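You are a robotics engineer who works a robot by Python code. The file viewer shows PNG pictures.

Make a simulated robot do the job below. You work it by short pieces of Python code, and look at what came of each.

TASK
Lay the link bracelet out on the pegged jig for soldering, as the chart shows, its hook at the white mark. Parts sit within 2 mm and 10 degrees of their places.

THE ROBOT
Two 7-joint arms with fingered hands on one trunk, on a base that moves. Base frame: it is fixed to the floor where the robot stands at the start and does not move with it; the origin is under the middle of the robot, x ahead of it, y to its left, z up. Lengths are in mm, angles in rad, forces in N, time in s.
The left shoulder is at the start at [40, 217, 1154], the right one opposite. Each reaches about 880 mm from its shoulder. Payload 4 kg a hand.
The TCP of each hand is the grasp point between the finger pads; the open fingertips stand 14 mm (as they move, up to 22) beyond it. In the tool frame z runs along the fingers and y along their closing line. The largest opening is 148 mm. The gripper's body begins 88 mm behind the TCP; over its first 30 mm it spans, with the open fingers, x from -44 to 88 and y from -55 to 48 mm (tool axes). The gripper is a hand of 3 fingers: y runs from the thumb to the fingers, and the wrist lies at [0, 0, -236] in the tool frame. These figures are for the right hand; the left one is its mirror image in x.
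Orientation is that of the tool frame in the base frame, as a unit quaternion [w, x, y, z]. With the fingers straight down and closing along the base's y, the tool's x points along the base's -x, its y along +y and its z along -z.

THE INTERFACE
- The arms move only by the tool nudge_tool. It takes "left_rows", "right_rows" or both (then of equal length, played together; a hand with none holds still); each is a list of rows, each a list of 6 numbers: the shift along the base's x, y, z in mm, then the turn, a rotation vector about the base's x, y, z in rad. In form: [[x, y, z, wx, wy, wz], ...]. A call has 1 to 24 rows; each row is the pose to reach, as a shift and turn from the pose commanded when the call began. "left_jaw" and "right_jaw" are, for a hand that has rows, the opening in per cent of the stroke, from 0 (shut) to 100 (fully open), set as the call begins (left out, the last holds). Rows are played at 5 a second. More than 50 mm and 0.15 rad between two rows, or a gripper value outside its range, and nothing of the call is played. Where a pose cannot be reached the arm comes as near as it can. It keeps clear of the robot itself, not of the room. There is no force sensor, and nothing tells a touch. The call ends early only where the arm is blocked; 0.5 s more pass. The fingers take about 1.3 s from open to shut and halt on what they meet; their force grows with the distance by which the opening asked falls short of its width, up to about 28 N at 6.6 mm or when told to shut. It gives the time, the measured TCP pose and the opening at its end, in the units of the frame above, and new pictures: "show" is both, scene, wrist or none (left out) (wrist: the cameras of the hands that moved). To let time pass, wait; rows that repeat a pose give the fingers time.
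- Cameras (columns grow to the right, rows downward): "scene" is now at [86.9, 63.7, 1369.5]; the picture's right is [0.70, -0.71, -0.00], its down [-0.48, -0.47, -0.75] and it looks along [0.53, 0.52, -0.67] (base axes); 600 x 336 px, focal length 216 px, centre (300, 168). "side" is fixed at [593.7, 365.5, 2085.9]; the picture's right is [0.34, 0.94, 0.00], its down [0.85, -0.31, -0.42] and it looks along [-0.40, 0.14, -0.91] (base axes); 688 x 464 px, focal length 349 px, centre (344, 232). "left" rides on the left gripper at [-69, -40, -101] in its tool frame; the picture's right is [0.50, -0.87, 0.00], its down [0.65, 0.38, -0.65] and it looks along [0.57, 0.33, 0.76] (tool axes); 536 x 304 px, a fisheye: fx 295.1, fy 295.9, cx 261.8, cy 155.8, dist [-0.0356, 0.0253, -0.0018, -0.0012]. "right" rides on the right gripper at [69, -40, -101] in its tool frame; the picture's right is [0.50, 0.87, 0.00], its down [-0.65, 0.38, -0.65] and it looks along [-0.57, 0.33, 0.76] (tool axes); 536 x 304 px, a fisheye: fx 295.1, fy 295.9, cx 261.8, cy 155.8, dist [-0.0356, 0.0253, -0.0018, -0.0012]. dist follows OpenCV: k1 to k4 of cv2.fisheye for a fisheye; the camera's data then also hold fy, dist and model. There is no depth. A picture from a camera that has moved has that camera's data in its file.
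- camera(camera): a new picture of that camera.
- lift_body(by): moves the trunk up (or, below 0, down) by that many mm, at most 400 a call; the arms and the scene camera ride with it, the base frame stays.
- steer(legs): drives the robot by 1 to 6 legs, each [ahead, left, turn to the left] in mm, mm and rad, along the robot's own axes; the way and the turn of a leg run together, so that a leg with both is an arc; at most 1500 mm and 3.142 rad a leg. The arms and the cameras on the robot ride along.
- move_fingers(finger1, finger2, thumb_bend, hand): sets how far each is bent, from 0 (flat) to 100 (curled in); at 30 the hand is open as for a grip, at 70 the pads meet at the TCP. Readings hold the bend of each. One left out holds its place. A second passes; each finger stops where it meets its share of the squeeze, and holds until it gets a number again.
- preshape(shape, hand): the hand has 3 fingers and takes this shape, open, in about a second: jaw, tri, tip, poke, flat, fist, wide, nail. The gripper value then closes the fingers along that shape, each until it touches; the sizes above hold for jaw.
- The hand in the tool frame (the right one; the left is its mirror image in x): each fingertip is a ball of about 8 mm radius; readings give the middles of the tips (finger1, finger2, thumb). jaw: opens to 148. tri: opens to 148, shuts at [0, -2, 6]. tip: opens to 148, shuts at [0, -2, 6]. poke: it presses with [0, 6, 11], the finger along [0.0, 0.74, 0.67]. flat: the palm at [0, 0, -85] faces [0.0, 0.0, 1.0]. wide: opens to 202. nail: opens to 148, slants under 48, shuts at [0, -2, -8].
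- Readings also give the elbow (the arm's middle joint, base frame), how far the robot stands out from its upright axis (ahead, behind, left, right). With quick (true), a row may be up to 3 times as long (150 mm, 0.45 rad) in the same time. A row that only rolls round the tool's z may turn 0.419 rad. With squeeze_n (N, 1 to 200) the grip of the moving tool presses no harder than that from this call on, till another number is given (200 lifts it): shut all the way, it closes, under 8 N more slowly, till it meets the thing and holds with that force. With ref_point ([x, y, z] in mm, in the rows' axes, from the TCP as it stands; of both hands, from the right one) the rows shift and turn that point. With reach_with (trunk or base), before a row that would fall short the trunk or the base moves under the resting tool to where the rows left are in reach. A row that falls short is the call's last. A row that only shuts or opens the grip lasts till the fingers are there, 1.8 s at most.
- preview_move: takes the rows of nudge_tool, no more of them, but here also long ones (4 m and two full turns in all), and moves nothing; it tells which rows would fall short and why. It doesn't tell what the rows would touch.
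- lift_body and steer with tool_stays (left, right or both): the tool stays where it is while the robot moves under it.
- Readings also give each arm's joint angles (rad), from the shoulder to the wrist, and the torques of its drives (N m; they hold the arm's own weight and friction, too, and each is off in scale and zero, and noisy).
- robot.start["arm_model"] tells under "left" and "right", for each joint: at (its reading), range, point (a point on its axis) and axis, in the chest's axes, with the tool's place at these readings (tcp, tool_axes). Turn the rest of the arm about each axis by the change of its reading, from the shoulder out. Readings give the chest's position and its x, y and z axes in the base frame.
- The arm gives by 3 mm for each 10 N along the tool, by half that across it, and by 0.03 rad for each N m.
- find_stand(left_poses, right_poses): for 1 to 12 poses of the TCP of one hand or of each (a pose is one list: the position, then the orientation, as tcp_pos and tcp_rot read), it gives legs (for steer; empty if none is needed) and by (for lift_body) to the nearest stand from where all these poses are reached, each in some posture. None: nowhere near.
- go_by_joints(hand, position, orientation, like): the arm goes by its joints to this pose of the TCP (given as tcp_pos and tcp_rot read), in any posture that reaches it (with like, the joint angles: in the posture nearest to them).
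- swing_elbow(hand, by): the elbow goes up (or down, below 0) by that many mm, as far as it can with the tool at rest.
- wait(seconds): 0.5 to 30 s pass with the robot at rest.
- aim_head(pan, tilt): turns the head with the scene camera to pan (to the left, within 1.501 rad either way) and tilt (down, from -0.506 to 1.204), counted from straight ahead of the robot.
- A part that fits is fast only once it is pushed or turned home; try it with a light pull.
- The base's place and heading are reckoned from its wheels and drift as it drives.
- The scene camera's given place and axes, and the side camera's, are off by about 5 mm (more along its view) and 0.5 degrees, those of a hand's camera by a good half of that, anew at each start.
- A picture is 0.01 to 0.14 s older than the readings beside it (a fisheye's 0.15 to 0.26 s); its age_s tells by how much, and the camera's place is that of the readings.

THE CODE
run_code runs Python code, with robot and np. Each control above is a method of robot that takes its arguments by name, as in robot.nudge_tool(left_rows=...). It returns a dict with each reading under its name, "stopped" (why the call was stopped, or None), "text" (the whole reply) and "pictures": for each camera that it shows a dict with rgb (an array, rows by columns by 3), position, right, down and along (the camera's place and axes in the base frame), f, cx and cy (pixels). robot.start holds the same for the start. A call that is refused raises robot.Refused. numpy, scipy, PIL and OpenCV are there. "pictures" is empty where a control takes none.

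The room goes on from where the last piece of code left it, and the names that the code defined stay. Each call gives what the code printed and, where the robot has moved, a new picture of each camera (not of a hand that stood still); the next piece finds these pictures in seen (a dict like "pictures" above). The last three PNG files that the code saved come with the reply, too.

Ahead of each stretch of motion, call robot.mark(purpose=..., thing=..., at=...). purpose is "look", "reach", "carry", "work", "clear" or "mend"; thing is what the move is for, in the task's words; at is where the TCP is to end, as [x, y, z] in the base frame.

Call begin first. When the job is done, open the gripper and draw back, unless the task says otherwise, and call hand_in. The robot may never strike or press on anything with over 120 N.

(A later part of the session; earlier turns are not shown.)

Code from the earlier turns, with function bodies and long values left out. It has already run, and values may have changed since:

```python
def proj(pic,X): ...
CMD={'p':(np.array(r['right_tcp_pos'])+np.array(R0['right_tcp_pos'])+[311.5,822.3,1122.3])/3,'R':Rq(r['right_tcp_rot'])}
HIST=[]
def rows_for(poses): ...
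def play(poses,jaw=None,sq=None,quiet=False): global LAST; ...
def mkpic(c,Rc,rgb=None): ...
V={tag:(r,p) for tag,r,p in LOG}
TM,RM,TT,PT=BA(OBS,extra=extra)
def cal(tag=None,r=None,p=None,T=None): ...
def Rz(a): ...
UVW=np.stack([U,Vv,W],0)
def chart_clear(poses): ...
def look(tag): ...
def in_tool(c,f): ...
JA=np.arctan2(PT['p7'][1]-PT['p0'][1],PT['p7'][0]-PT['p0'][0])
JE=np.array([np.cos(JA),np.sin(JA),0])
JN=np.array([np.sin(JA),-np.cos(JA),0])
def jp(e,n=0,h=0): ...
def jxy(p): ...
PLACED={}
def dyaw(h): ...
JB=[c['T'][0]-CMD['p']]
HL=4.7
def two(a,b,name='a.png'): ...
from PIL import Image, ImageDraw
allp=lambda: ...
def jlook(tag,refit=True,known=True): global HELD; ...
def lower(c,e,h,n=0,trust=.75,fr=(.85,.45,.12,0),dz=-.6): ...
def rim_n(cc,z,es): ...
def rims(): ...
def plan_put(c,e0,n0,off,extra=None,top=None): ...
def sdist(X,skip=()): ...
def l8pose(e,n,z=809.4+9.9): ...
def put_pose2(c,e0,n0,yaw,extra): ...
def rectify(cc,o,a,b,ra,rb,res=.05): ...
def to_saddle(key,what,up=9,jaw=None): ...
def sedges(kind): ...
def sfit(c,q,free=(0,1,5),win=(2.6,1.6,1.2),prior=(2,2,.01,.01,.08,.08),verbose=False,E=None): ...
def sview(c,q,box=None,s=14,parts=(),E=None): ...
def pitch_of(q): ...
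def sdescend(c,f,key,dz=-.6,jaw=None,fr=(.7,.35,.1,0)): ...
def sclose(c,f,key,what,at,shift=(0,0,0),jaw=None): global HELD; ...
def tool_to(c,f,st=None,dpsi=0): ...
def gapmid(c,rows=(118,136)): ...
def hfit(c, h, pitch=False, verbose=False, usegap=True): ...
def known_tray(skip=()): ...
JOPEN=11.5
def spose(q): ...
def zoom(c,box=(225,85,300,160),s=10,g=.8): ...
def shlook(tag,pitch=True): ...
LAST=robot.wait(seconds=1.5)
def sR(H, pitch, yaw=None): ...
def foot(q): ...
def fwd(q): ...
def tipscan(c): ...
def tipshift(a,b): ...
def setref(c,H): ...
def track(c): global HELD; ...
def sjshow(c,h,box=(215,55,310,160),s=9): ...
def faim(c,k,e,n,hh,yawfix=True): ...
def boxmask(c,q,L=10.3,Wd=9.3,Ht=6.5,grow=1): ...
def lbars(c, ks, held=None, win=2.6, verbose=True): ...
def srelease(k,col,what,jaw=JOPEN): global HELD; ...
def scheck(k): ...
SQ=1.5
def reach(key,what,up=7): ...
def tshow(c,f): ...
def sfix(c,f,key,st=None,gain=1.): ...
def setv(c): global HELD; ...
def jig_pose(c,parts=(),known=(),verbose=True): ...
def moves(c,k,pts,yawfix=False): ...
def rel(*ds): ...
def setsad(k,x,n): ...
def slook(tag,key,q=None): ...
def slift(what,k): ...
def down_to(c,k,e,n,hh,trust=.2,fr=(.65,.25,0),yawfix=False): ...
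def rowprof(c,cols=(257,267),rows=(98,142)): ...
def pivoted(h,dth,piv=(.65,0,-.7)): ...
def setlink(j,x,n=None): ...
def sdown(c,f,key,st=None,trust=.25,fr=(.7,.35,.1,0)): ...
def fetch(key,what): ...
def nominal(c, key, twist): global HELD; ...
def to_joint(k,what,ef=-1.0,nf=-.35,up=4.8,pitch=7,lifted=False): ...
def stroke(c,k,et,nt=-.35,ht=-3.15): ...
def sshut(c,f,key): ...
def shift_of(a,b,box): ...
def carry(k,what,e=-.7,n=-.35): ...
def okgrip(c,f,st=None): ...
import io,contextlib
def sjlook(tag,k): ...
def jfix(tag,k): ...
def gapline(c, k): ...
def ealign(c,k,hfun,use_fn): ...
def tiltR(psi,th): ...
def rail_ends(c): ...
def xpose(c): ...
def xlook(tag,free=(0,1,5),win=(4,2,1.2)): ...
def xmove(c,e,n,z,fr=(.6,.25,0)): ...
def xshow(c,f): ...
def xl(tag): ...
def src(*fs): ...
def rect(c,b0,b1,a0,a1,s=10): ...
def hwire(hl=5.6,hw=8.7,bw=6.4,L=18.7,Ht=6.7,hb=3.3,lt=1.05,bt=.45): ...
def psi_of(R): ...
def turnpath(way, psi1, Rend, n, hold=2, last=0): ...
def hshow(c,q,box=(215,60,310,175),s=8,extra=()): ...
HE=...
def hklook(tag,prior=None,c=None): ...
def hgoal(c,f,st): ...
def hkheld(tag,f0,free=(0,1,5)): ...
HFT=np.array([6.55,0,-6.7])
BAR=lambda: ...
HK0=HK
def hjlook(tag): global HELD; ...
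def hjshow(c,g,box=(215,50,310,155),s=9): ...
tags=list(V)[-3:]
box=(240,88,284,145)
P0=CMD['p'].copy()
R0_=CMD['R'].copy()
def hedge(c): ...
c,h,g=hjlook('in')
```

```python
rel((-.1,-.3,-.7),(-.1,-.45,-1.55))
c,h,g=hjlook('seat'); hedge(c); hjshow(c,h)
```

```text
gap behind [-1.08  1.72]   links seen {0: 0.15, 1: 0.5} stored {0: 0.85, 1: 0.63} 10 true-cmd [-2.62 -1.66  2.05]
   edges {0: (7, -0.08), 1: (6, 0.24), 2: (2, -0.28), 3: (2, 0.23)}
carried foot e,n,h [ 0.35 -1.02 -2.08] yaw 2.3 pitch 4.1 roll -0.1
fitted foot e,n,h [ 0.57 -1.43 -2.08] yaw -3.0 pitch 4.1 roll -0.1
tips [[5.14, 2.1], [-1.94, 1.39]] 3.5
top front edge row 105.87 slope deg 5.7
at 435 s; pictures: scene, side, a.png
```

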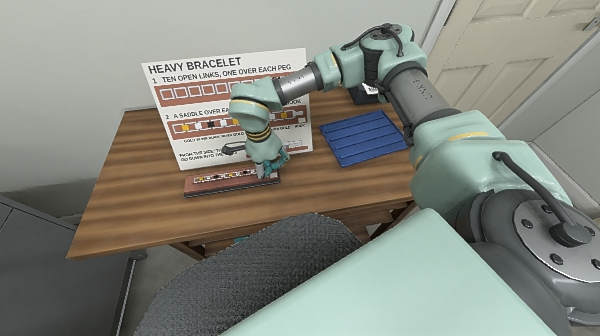

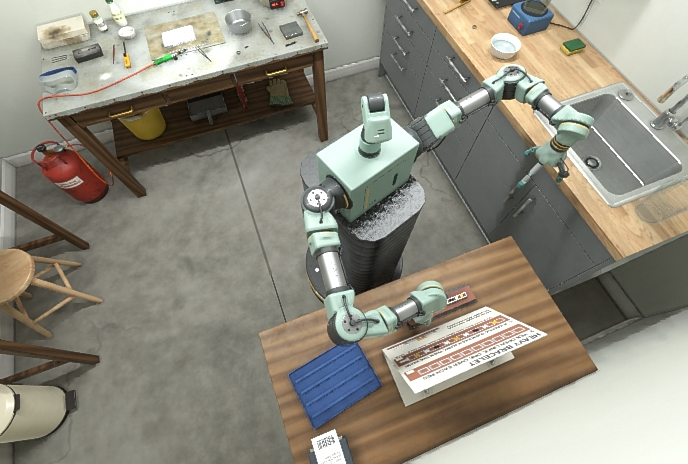

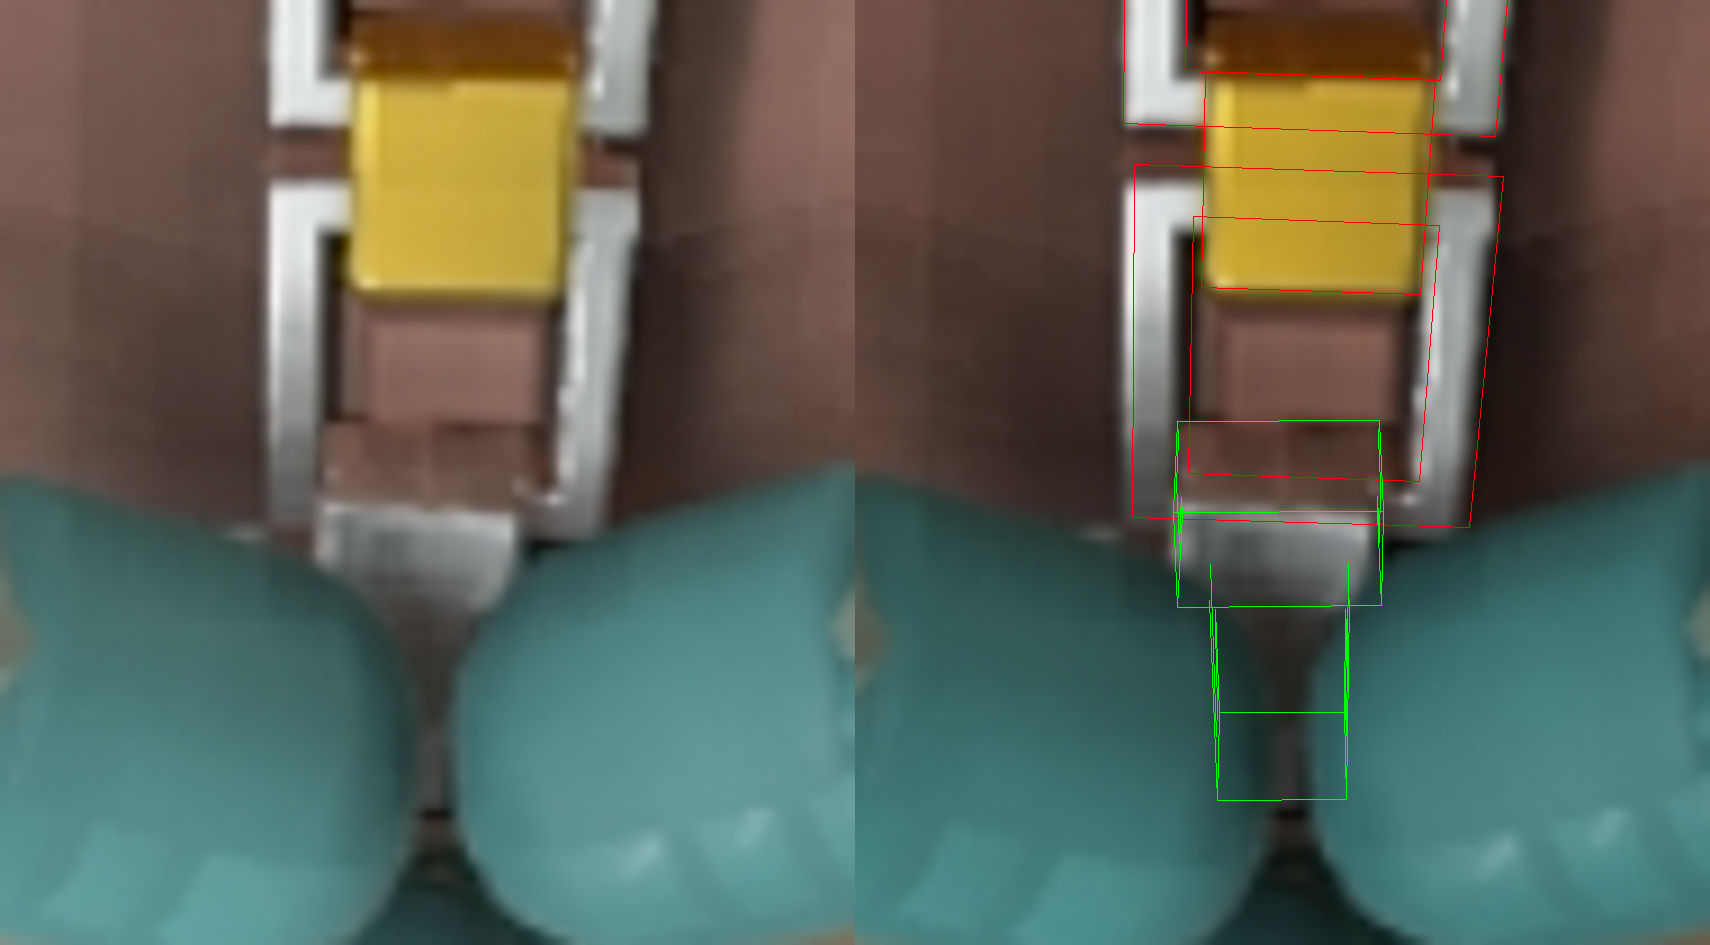

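```python
for p_,R_,r in HIST[-6:]:
    print(r['time'],np.round(np.array(r['right_tcp_pos'])-p_,2),r['right_fingertips'],r['right_joint torques'],r['right_finger_gap'])
box=(205,60,320,215)
tags=list(V)[-3:]
Image.fromarray(np.hstack([np.array(zoom(cal(t),box,5,.7)) for t in tags])).save('a.png')
```

```text
424.1 [-1.55 -0.59  1.14] [[10.1, 6.1, -8.0], [-5.0, 2.5, -8.1], [-0.2, -12.3, -7.6]] [10.98, 6.7, 5.98, 1.2, -0.01, 0.0, -0.05] 4.8
429.8 [ 1.04 -0.62  1.57] [[10.1, 6.1, -8.0], [-5.0, 2.5, -8.1], [-0.2, -12.3, -7.6]] [16.73, 0.77, 6.22, 0.01, -0.11, 0.0, 0.04] 3.7
431.5 [-2.01 -0.41  1.97] [[10.1, 6.1, -8.0], [-5.0, 2.5, -8.1], [-0.2, -12.3, -7.6]] [16.96, 0.74, 5.96, 0.18, -0.11, 0.0, 0.0] 4.0
432.7 [-0.57 -0.27  1.87] [[10.1, 6.1, -8.0], [-5.0, 2.5, -8.1], [-0.2, -12.3, -7.6]] [16.58, 0.63, 6.13, -0.12, -0.11, -0.12, -0.06] 3.7
433.5 [-0.71 -2.38  3.17] [[10.1, 6.1, -8.0], [-5.0, 2.5, -8.1], [-0.2, -12.3, -7.6]] [16.59, -0.33, 5.84, -0.08, -0.14, -0.07, -0.02] 3.7
435.3 [-1.07 -0.57  2.62] [[8.4, 6.6, -7.2], [-8.1, 5.4, -8.0], [-0.9, -8.6, -9.0]] [15.71, 0.85, 4.97, 0.52, 0.15, 0.15, -0.02] 3.5
at 435 s; pictures: a.png
```

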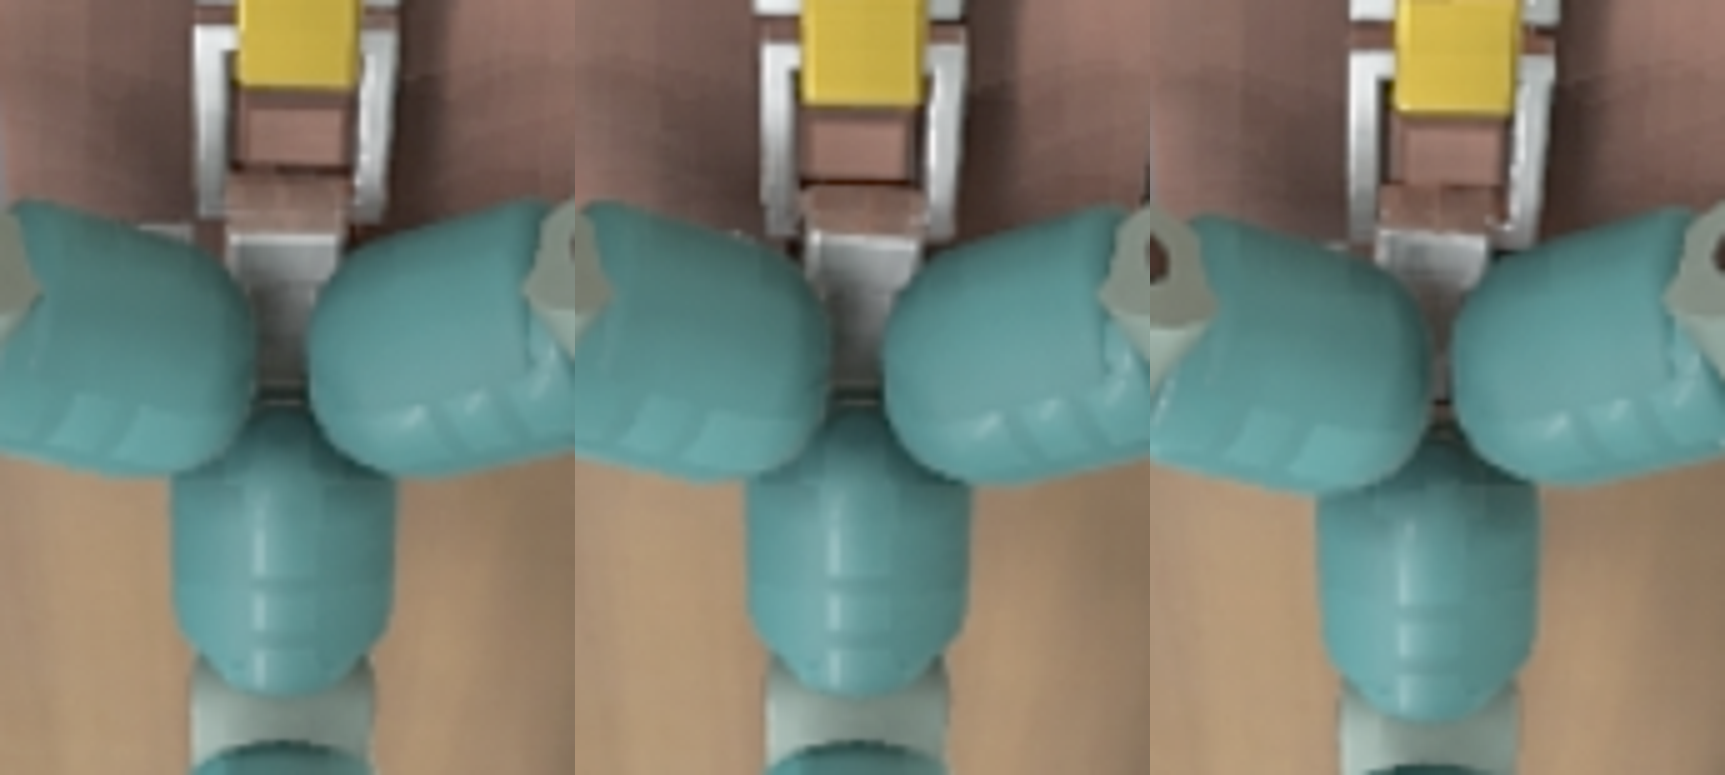

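```python
robot.mark(purpose="clear", thing="the hook", at=[float(v) for v in CMD['p']+JB[0]+[0,0,30]])
play([(CMD['p'],CMD['R'])]*2,jaw=JOPEN); HELD=None
setlink(0,0.1,-0.2)
with contextlib.redirect_stdout(io.StringIO()): c=jlook('rel',refit=False)
c=ealign(c,-1,lambda cc:None,lambda j:j>=0)
q=dict(kind='hook',p=jp(BAR()-6.55,-.6,8.0),R=Rz(JA),dim=HK0['dim'],col='silver')
g=sfit(c,q,win=(3,1.6,1.2),E=HE,verbose=True); print(jxy(g['p']),dyaw(g),g['rms'],'foot',jxy(g['p']+g['R']@HFT)-[BAR(),0,HL])
hjshow(c,g)
```

```text
t 436.2 tcp [434.1, 688.5, 833.2] err [-2.27  0.43  2.22] rot err(mrad) [-1.  1. -4.] gap 17.3 stopped None
   gap behind [-0.93  1.72]   links seen {0: -0.35, 1: 0.45} stored {0: 0.1, 1: 0.63} 20 true-cmd [-3.   -2.17  0.96]
   edges {0: (7, 0.53), 1: (7, -0.53), 2: (3, -0.11), 3: (3, 0.42), 4: (7, -0.2), 5: (3, 0.55), 6: (7, -0.29)}
[-14.51  -2.     8.  ] -4.932413689265019 0.5194714555973853 foot [-0.01 -1.44 -3.4 ]
at 436 s; pictures: scene, right, side, a.png
```

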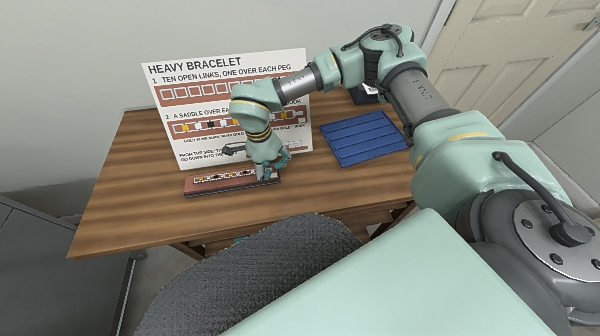

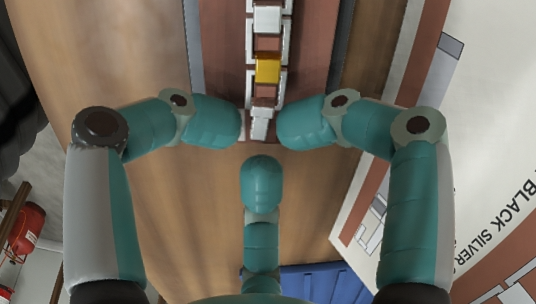

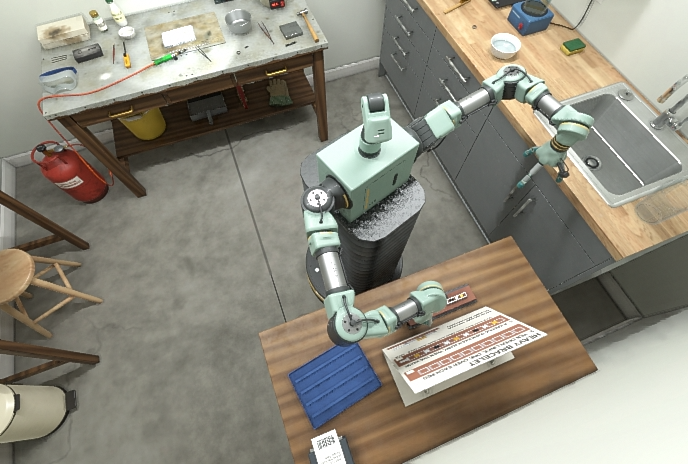

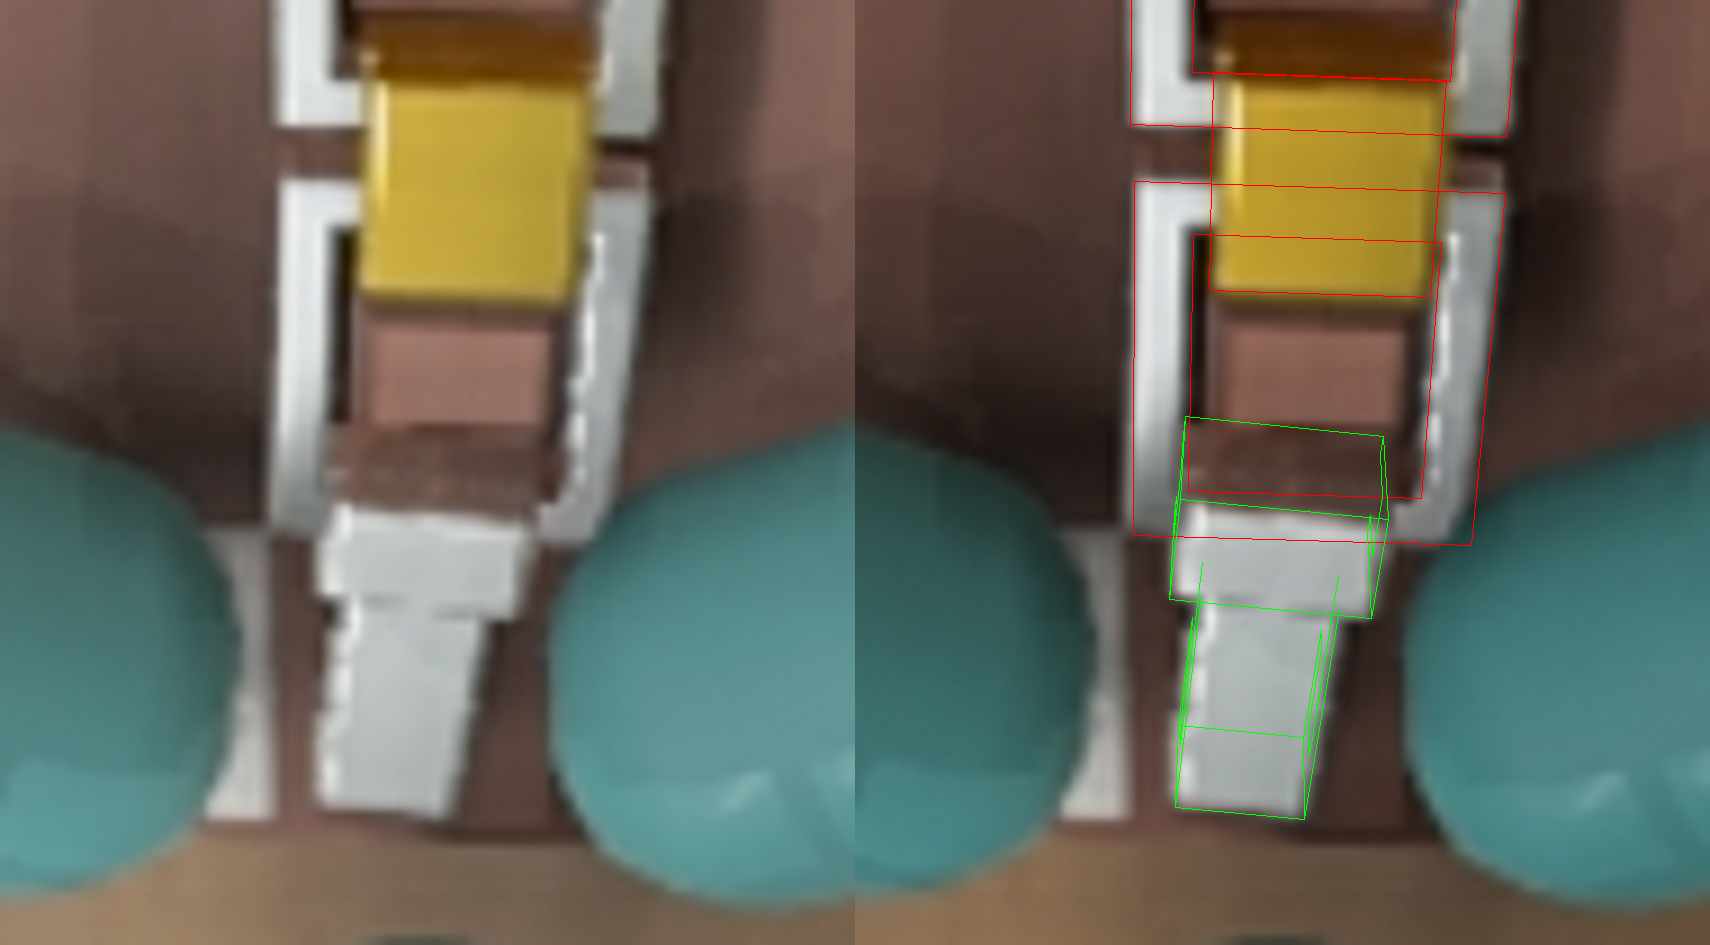

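```python
print(LAST['right_fingertips'],LAST['right_joint torques'])
with contextlib.redirect_stdout(io.StringIO()): c=jlook('rel',refit=False)
c=ealign(c,-1,lambda cc:None,lambda j:j>=0)
g=sfit(c,g,win=(2,1.6,1.2),E=HE,verbose=True); print(jxy(g['p']),dyaw(g),g['rms'],'in tool',in_tool(c,dict(g,p=g['p']-[0,0,.45])))
box=(195,60,330,200)
two(zoom(cal('248rel'),box,6),zoom(c,box,6))
```

```text
[[14.7, 7.9, -8.2], [-13.5, 7.6, -7.5], [-0.4, -17.1, -8.0]] [16.89, 0.51, 5.79, 0.02, -0.11, -0.06, -0.04]
   gap behind [-0.93  1.72]   links seen {0: -0.36, 1: 0.44} stored {0: 0.1, 1: 0.63} 20 true-cmd [-3.   -2.17  0.98]
   edges {0: (7, 0.51), 1: (6, -0.44), 2: (3, -0.2), 3: (3, 0.39), 4: (7, -0.48), 5: (7, 0.61), 6: (7, -0.33)}
[-14.52  -2.1    8.  ] -5.553123298561999 0.5564855487869474 in tool (array([9.04, 0.1 , 1.18]), np.float64(-7.3608165553061236))
at 436 s; pictures: a.png
```

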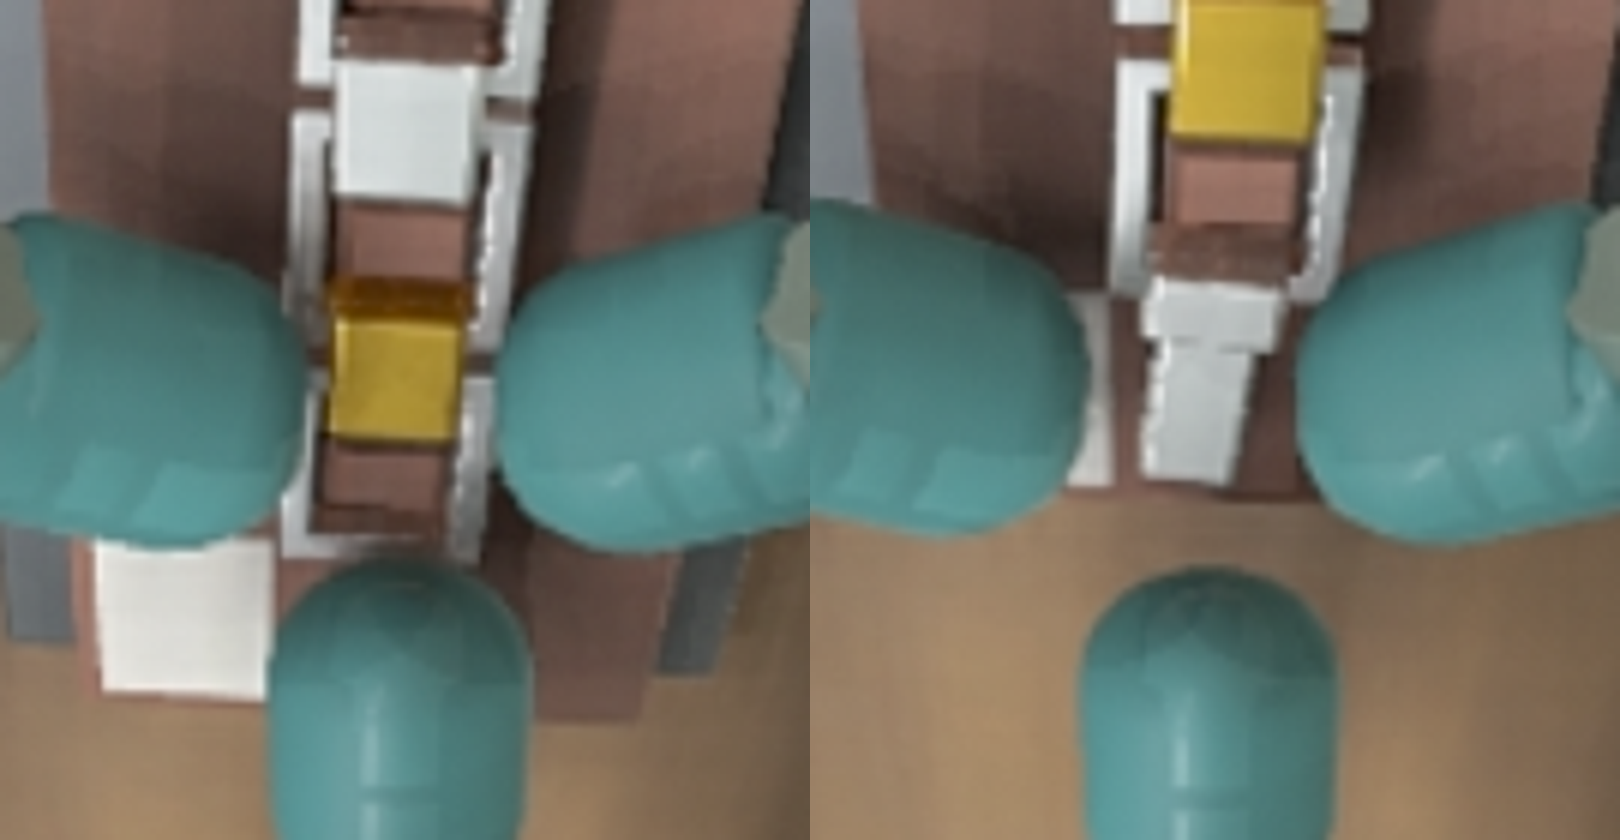

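```python
robot.mark(purpose="mend", thing="the hook, back onto the centre line", at=[float(v) for v in CMD['p']+JB[0]+JN*1.6-JE*2])
rel((-1.,.3,0),(-1.9,.55,0))
def hrest(tag,g):
    with contextlib.redirect_stdout(io.StringIO()): c=jlook(tag,refit=False)
    c=ealign(c,-1,lambda cc:None,lambda j:j>=0)
    g=sfit(c,g,win=(2.6,1.6,1.2),E=HE,verbose=True); print('hook',jxy(g['p']),'yaw',round(dyaw(g),1),'rms',round(g['rms'],2),'in tool',in_tool(c,dict(g,p=g['p']-[0,0,.45])))
    t,R=c['T']; print('pinch point on jig',jxy(t+R@(UVW.T@[8.9,.7,2.5])),'gap cols',np.round(gapmid(c),1),LAST['right_finger_gap']); return c,g
c,g=hrest('nudge',g); hjshow(c,g)
```

```text
gap behind [-1.18  1.72]   links seen {0: -0.24, 1: 0.54} stored {0: 0.1, 1: 0.63} 20 true-cmd [-3.01 -1.33  0.72]
   edges {0: (7, 0.43), 1: (7, -0.15), 2: (3, -0.12), 3: (3, 0.13), 4: (7, -0.36), 5: (6, 0.44), 6: (7, -0.46)}
hook [-14.6   -2.01   8.  ] yaw -5.5 rms 0.46 in tool (array([10.01, -0.35,  0.85]), np.float64(-7.2879667124364875))
pinch point on jig [-15.79  -0.92   5.98] gap cols [244.  276.7] 17.3
at 437 s; pictures: scene, side, a.png
```

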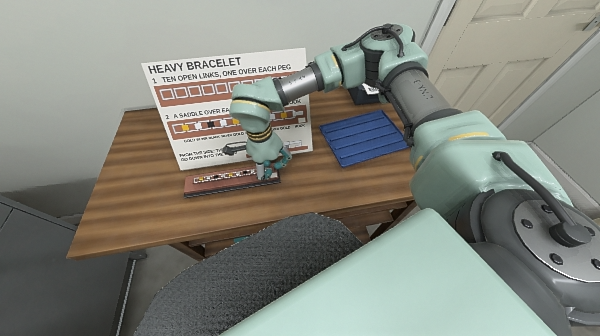

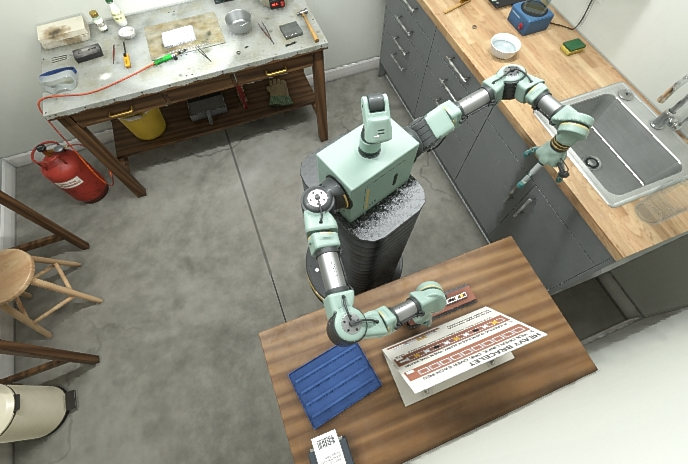

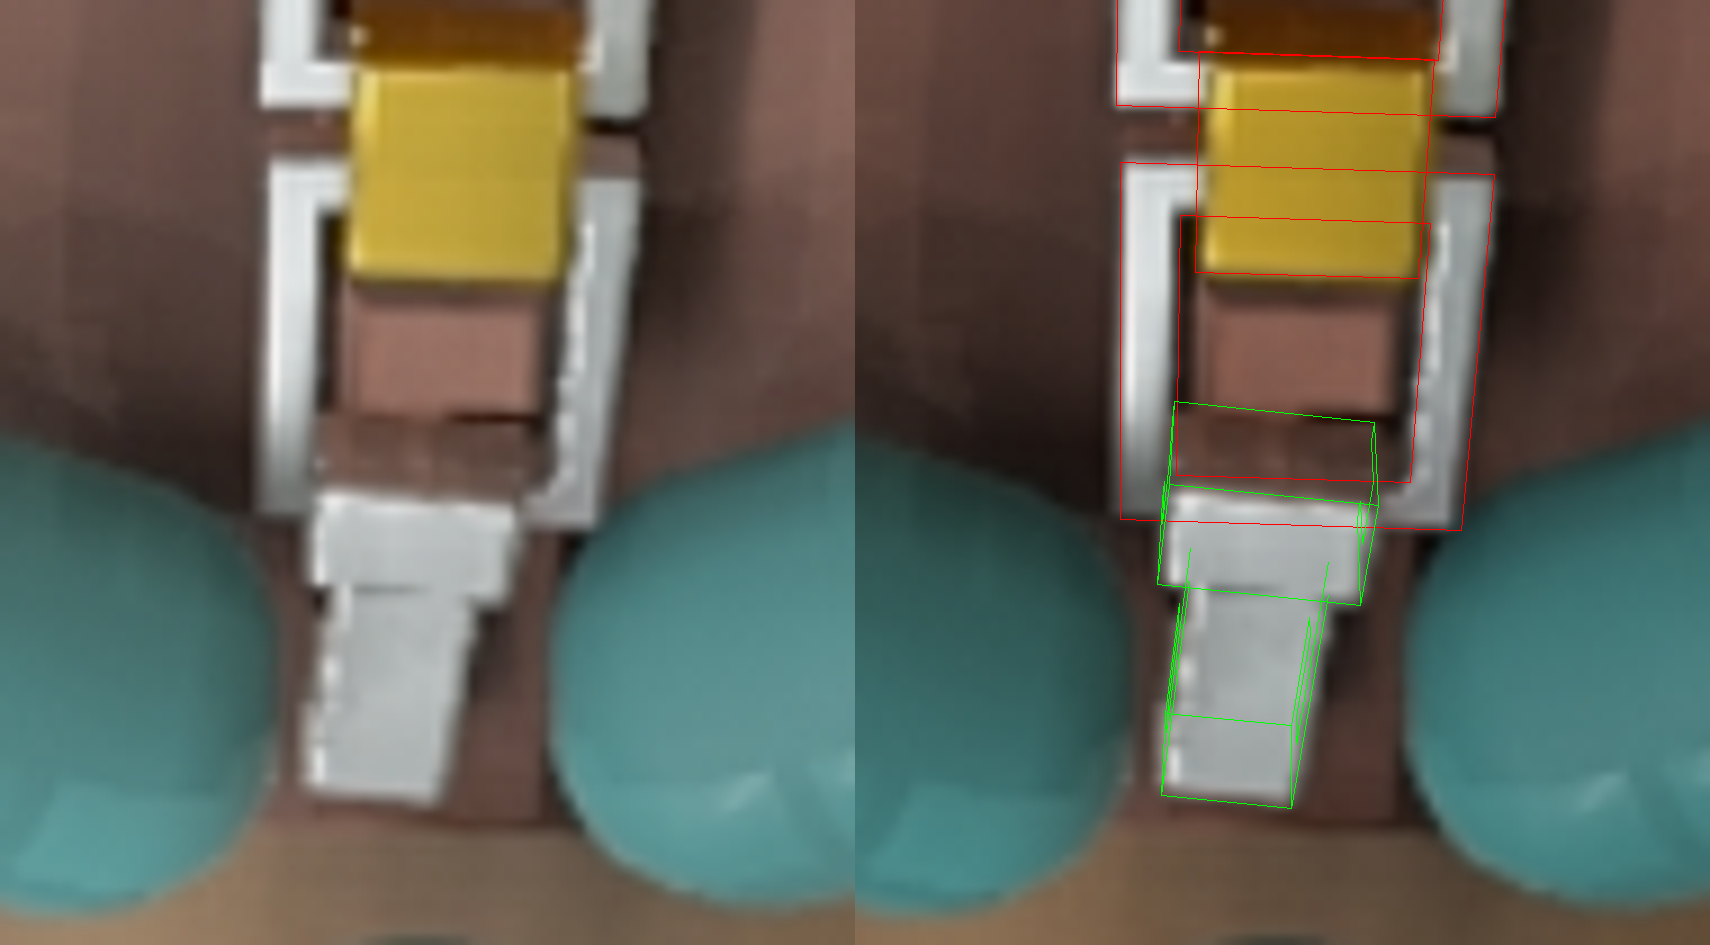

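```python
P0=CMD['p']+JN*.75-JE*.5+[0,0,.2]
play([(P0,CMD['R'])]*3,jaw=4.8,sq=SQ)
def hrest2(tag,g,E):
    with contextlib.redirect_stdout(io.StringIO()): c=jlook(tag,refit=False)
    c=ealign(c,-1,lambda cc:None,lambda j:j>=0); t,R=c['T']
    print('pinch point on jig',jxy(t+R@(UVW.T@[8.9,.7,2.5])),'gap cols',np.round(gapmid(c),1),LAST['right_finger_gap'],LAST['right_fingertips']); return c
c=hrest2('nudge',g,HE); q=dict(g,p=jp(-14.6,0,8.),R=Rz(JA)); hjshow(c,q)
```

```text
t 438.3 tcp [436.8, 684.2, 833.1] err [-0.93 -1.5   1.92] rot err(mrad) [-0. -1. -4.] gap 7.1 stopped None
   gap behind [-1.2   1.72]   links seen {0: -0.37, 1: 0.49} stored {0: 0.1, 1: 0.63} 20 true-cmd [-2.35 -2.76  1.34]
pinch point on jig [-17.73   0.45   6.82] gap cols [253.2 267.1] 7.1 [[9.6, 6.0, -7.8], [-9.4, 6.3, -8.0], [-0.5, -11.9, -8.2]]
at 438 s; pictures: scene, right, side, a.png
```

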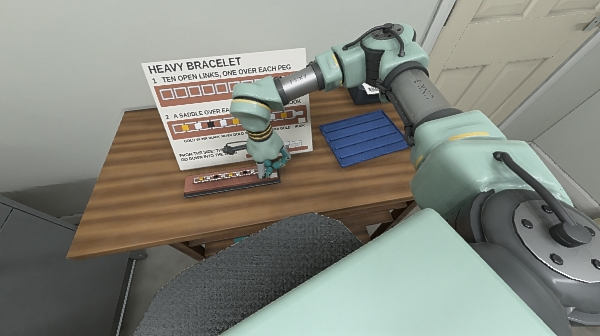

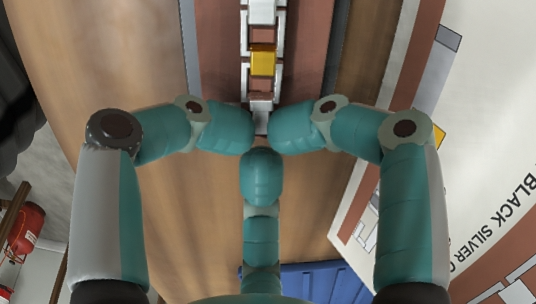

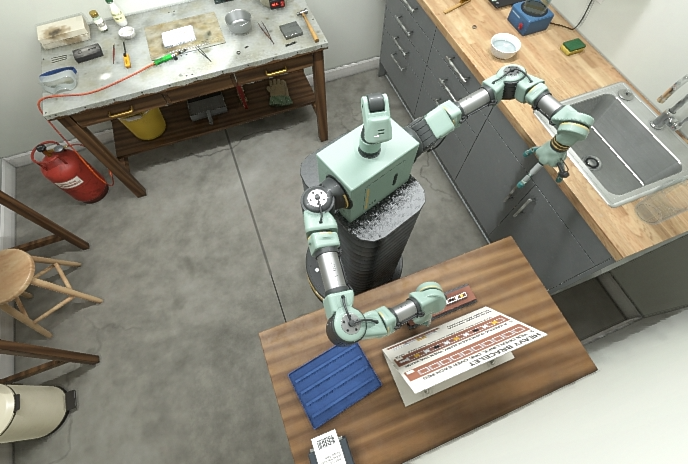

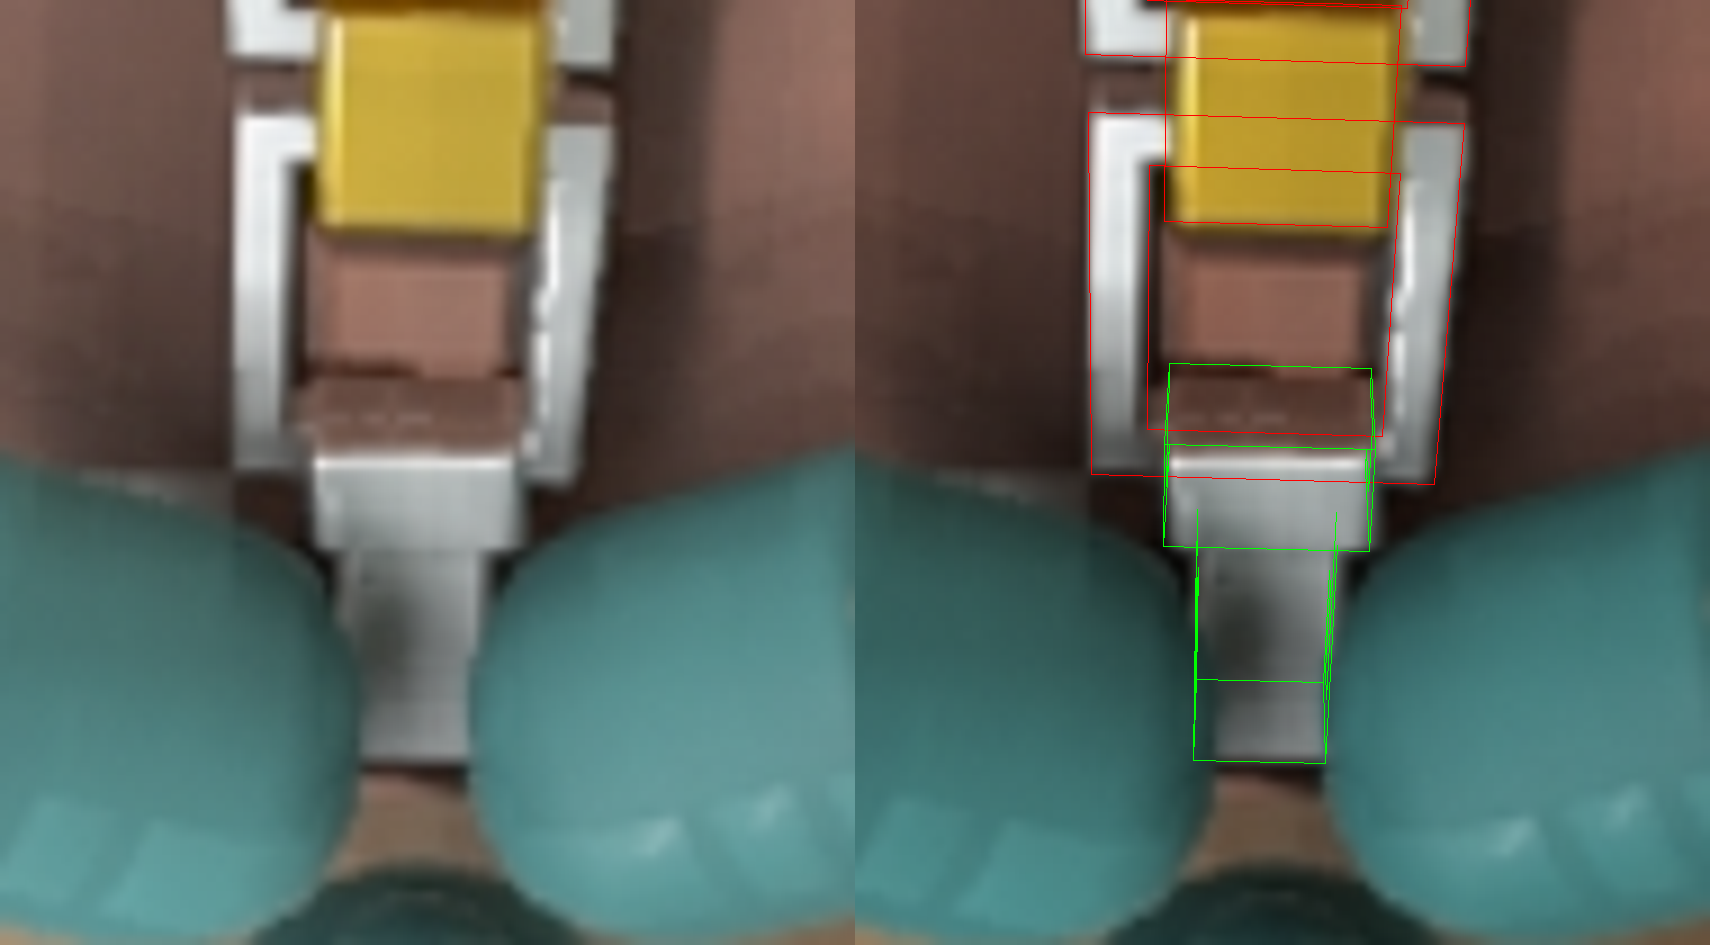

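```python
robot.mark(purpose="clear", thing="the hook", at=[float(v) for v in CMD['p']+JB[0]+[0,0,14]])
P0=CMD['p'].copy(); R0_=CMD['R'].copy()
play([(P0,R0_)]*2+[(P0+[0,0,a],R0_) for a in (2,7,12,14)],jaw=JOPEN)
c,g=hrest('up',dict(g,p=jp(-14.7,0,8.),R=Rz(JA))); hjshow(c,g,box=(215,30,310,135))
```

```text
t 440.2 tcp [436.8, 683.3, 845.6] err [-0.93 -2.4   0.42] rot err(mrad) [-1.  1. -7.] gap 16.1 stopped None
   gap behind [-1.15  1.72]   links seen {0: -0.12, 1: 0.41} stored {0: 0.1, 1: 0.63} 20 true-cmd [-2.49 -2.68 -1.26]
   edges {0: (7, 0.29), 1: (3, -0.88), 2: (1, 0.14), 3: (3, -0.01), 4: (6, -0.62), 5: (7, 0.26), 6: (7, -0.16)}
hook [-14.67   0.19   8.  ] yaw 3.1 rms 0.46 in tool (array([12.63,  0.68, 12.93]), np.float64(1.314708996560282))
pinch point on jig [-17.65   0.3   18.21] gap cols [245.2 276.8] 16.1
at 440 s; pictures: scene, right, side, a.png
```

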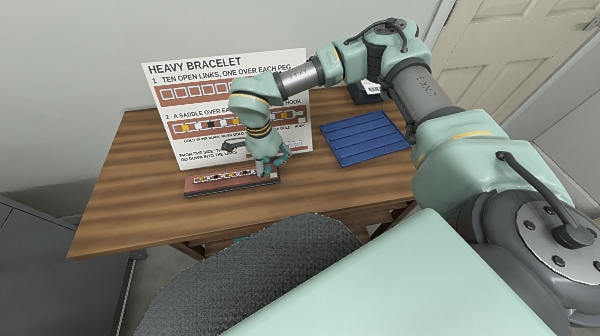

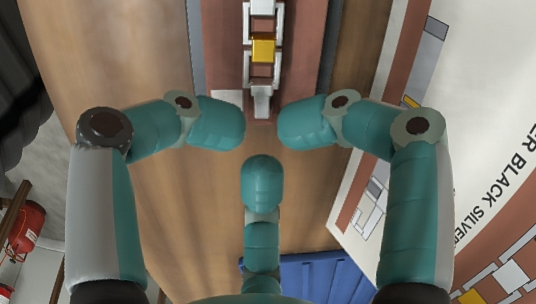

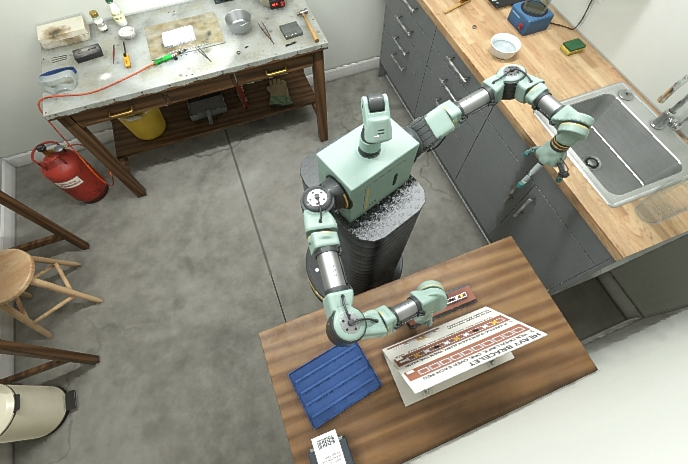

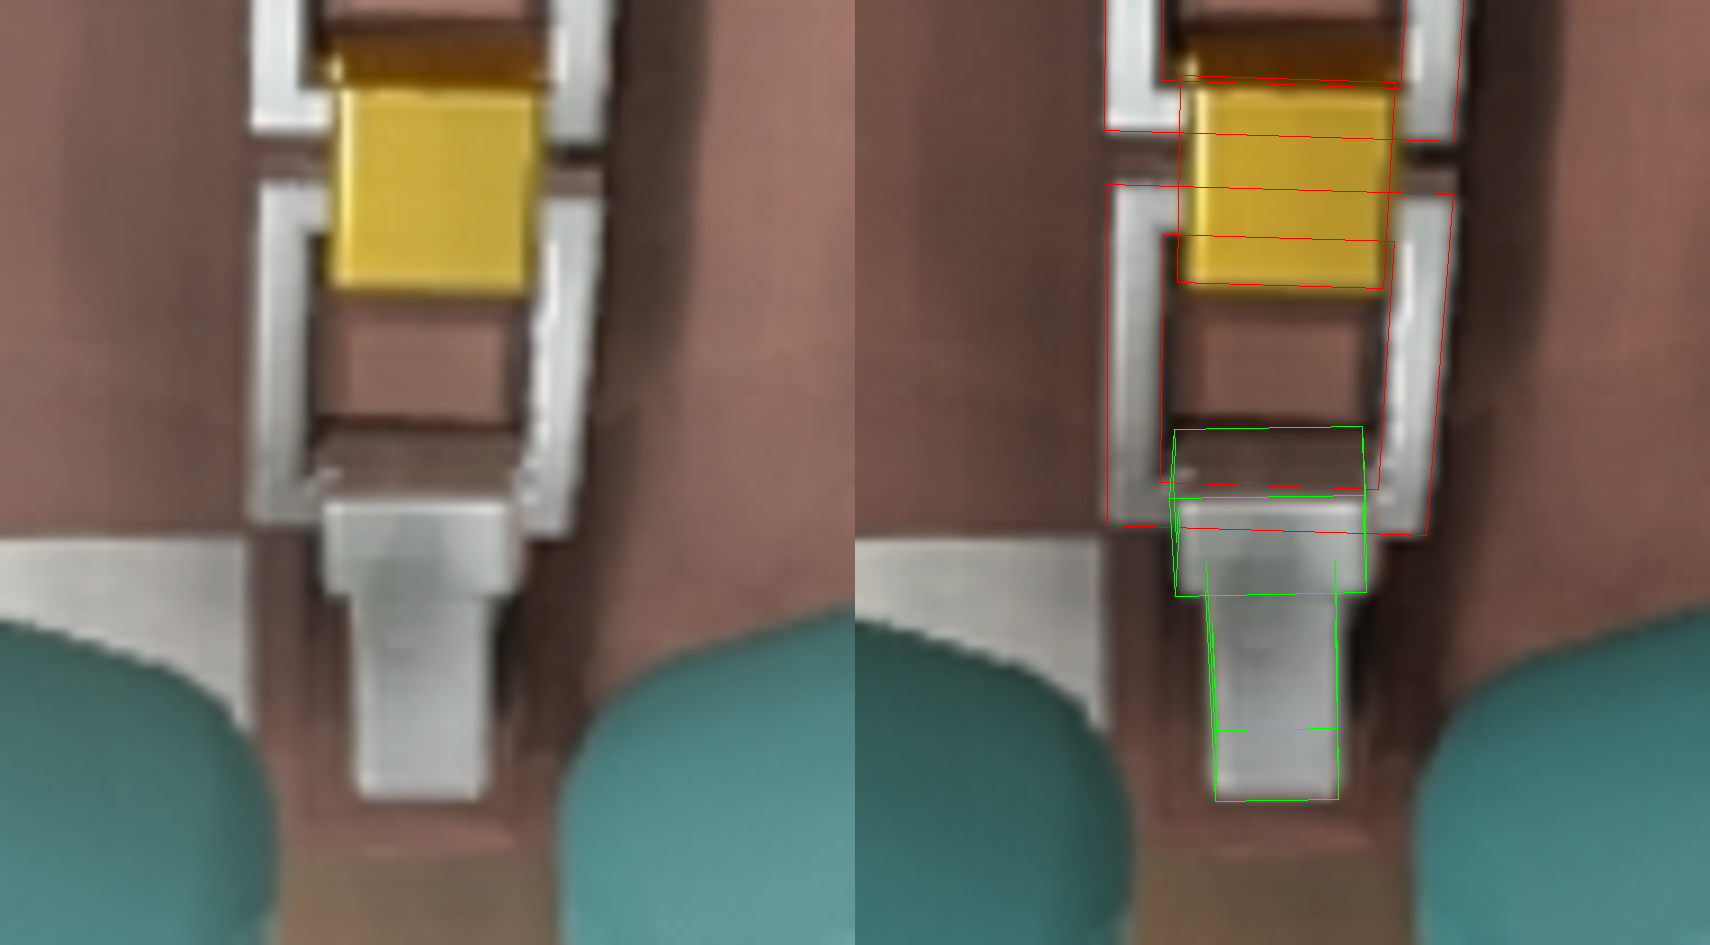

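```python
PLACED['H']=dict(g); setlink(0,0.,-.2); setlink(1,.5); setsad(0,.3,.2)
for psi,x,y,z in ((165,385,795,885),(170,380,795,880),(160,385,790,885),(150,390,800,890)):
    R=tiltR(np.radians(psi),0); t=np.array([x,y,z],float); d=mkpic(t+R@TM,R@RM,c['rgb'])
    P=np.array([jp(-24,0,8),jp(90,0,8),jp(198,0,5)]); print(psi,np.round(proj(d,P)).tolist(),np.round(np.linalg.norm(P-d['position'],axis=1)),round(chart_clear([(t,R)])))
Rf=tiltR(np.radians(168),0); pf=np.array([385,795,890.])
ps=turnpath([CMD['p']+[0,0,22],CMD['p']+[-12,22,46],pf+[12,-30,2],pf],np.radians(168),Rf,14,hold=1)
print(np.round([p[0] for p in ps]).tolist(),[round(chart_clear([p])) for p in ps]); r=robot.preview_move(right_rows=rows_for(ps)); print(r['text'])
```

```text
165 [[144.0, 176.0], [285.0, 144.0], [431.0, 108.0]] [240. 200. 219.] 35
170 [[135.0, 178.0], [280.0, 156.0], [426.0, 130.0]] [237. 200. 222.] 35
160 [[159.0, 182.0], [297.0, 140.0], [441.0, 94.0]] [240. 198. 217.] 38
150 [[169.0, 189.0], [291.0, 130.0], [431.0, 62.0]] [251. 199. 207.] 43
[[438.0, 686.0, 848.0], [437.0, 686.0, 854.0], [436.0, 688.0, 862.0], [434.0, 692.0, 872.0], [430.0, 701.0, 881.0], [423.0, 714.0, 886.0], [416.0, 728.0, 890.0], [408.0, 743.0, 892.0], [402.0, 757.0, 891.0], [396.0, 769.0, 891.0], [391.0, 779.0, 891.0], [388.0, 787.0, 891.0], [386.0, 792.0, 890.0], [385.0, 795.0, 890.0]] [34, 38, 47, 55, 53, 52, 50, 49, 46, 44, 42, 39, 37, 36]
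every row is in reach
right fingertips at the last pose, as now bent (base frame): [[379.0, 810.0, 900.0], [400.0, 790.0, 900.0], [374.0, 782.0, 900.0]]
at 440 s; pictures: scene, side
```

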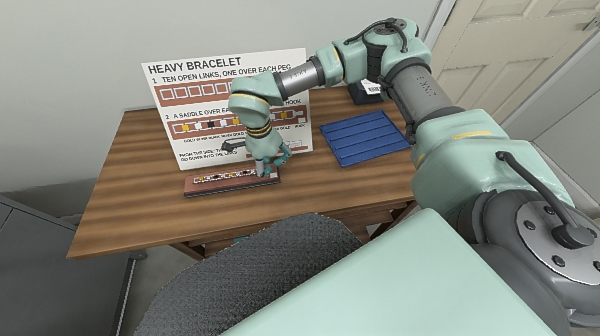

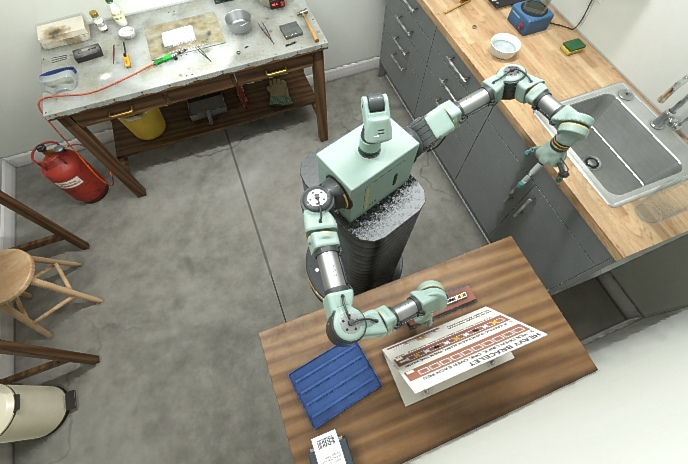

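```python
for t in ('A','A2','B','C','D'): print(t,V[t][0].get('right_finger_gap'),V[t][0].get('right_shape'))
Image.fromarray(np.hstack([V['A'][1]['rgb'],V['D'][1]['rgb']])).save('a.png')
```

```text
A 29.4 nail
A2 26.2 fingers
B 31.2 fingers
C 31.2 fingers
D 31.2 fingers
at 440 s; pictures: a.png
```

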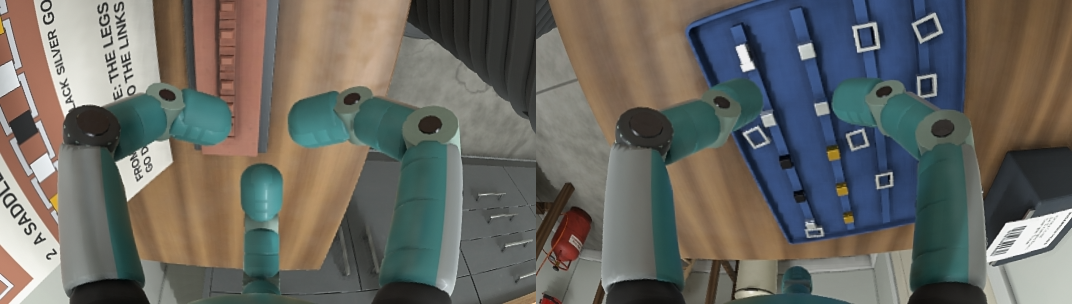

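```python
Rf=tiltR(np.radians(168),0); pf=np.array([385,778,897.])
ps=turnpath([CMD['p']+[0,0,22],CMD['p']+[-12,20,48],pf+[12,-28,0],pf],np.radians(168),Rf,13,hold=1)
robot.mark(purpose="clear", thing="the finished bracelet on the jig", at=[float(v) for v in pf])
print(np.round(ps[4][0])); play(ps[:5]); 
if not LAST['stopped']: play(ps[5:],jaw=100)
cf=look('final')
Image.fromarray(cf['rgb']).resize((1608,912),Image.BICUBIC).save('a.png')
```

```text
[429. 700. 883.]
t 441.8 tcp [427.0, 699.0, 885.4] err [-1.95 -1.15  2.25] rot err(mrad) [-1.  0.  2.] gap 16.1 stopped None
t 443.9 tcp [383.7, 777.4, 898.6] err [-1.3 -0.6  1.6] rot err(mrad) [-1. -2. -3.] gap 147.2 stopped None
(pictures until still: 6 )
at 444 s; pictures: scene, right, side, a.png
```

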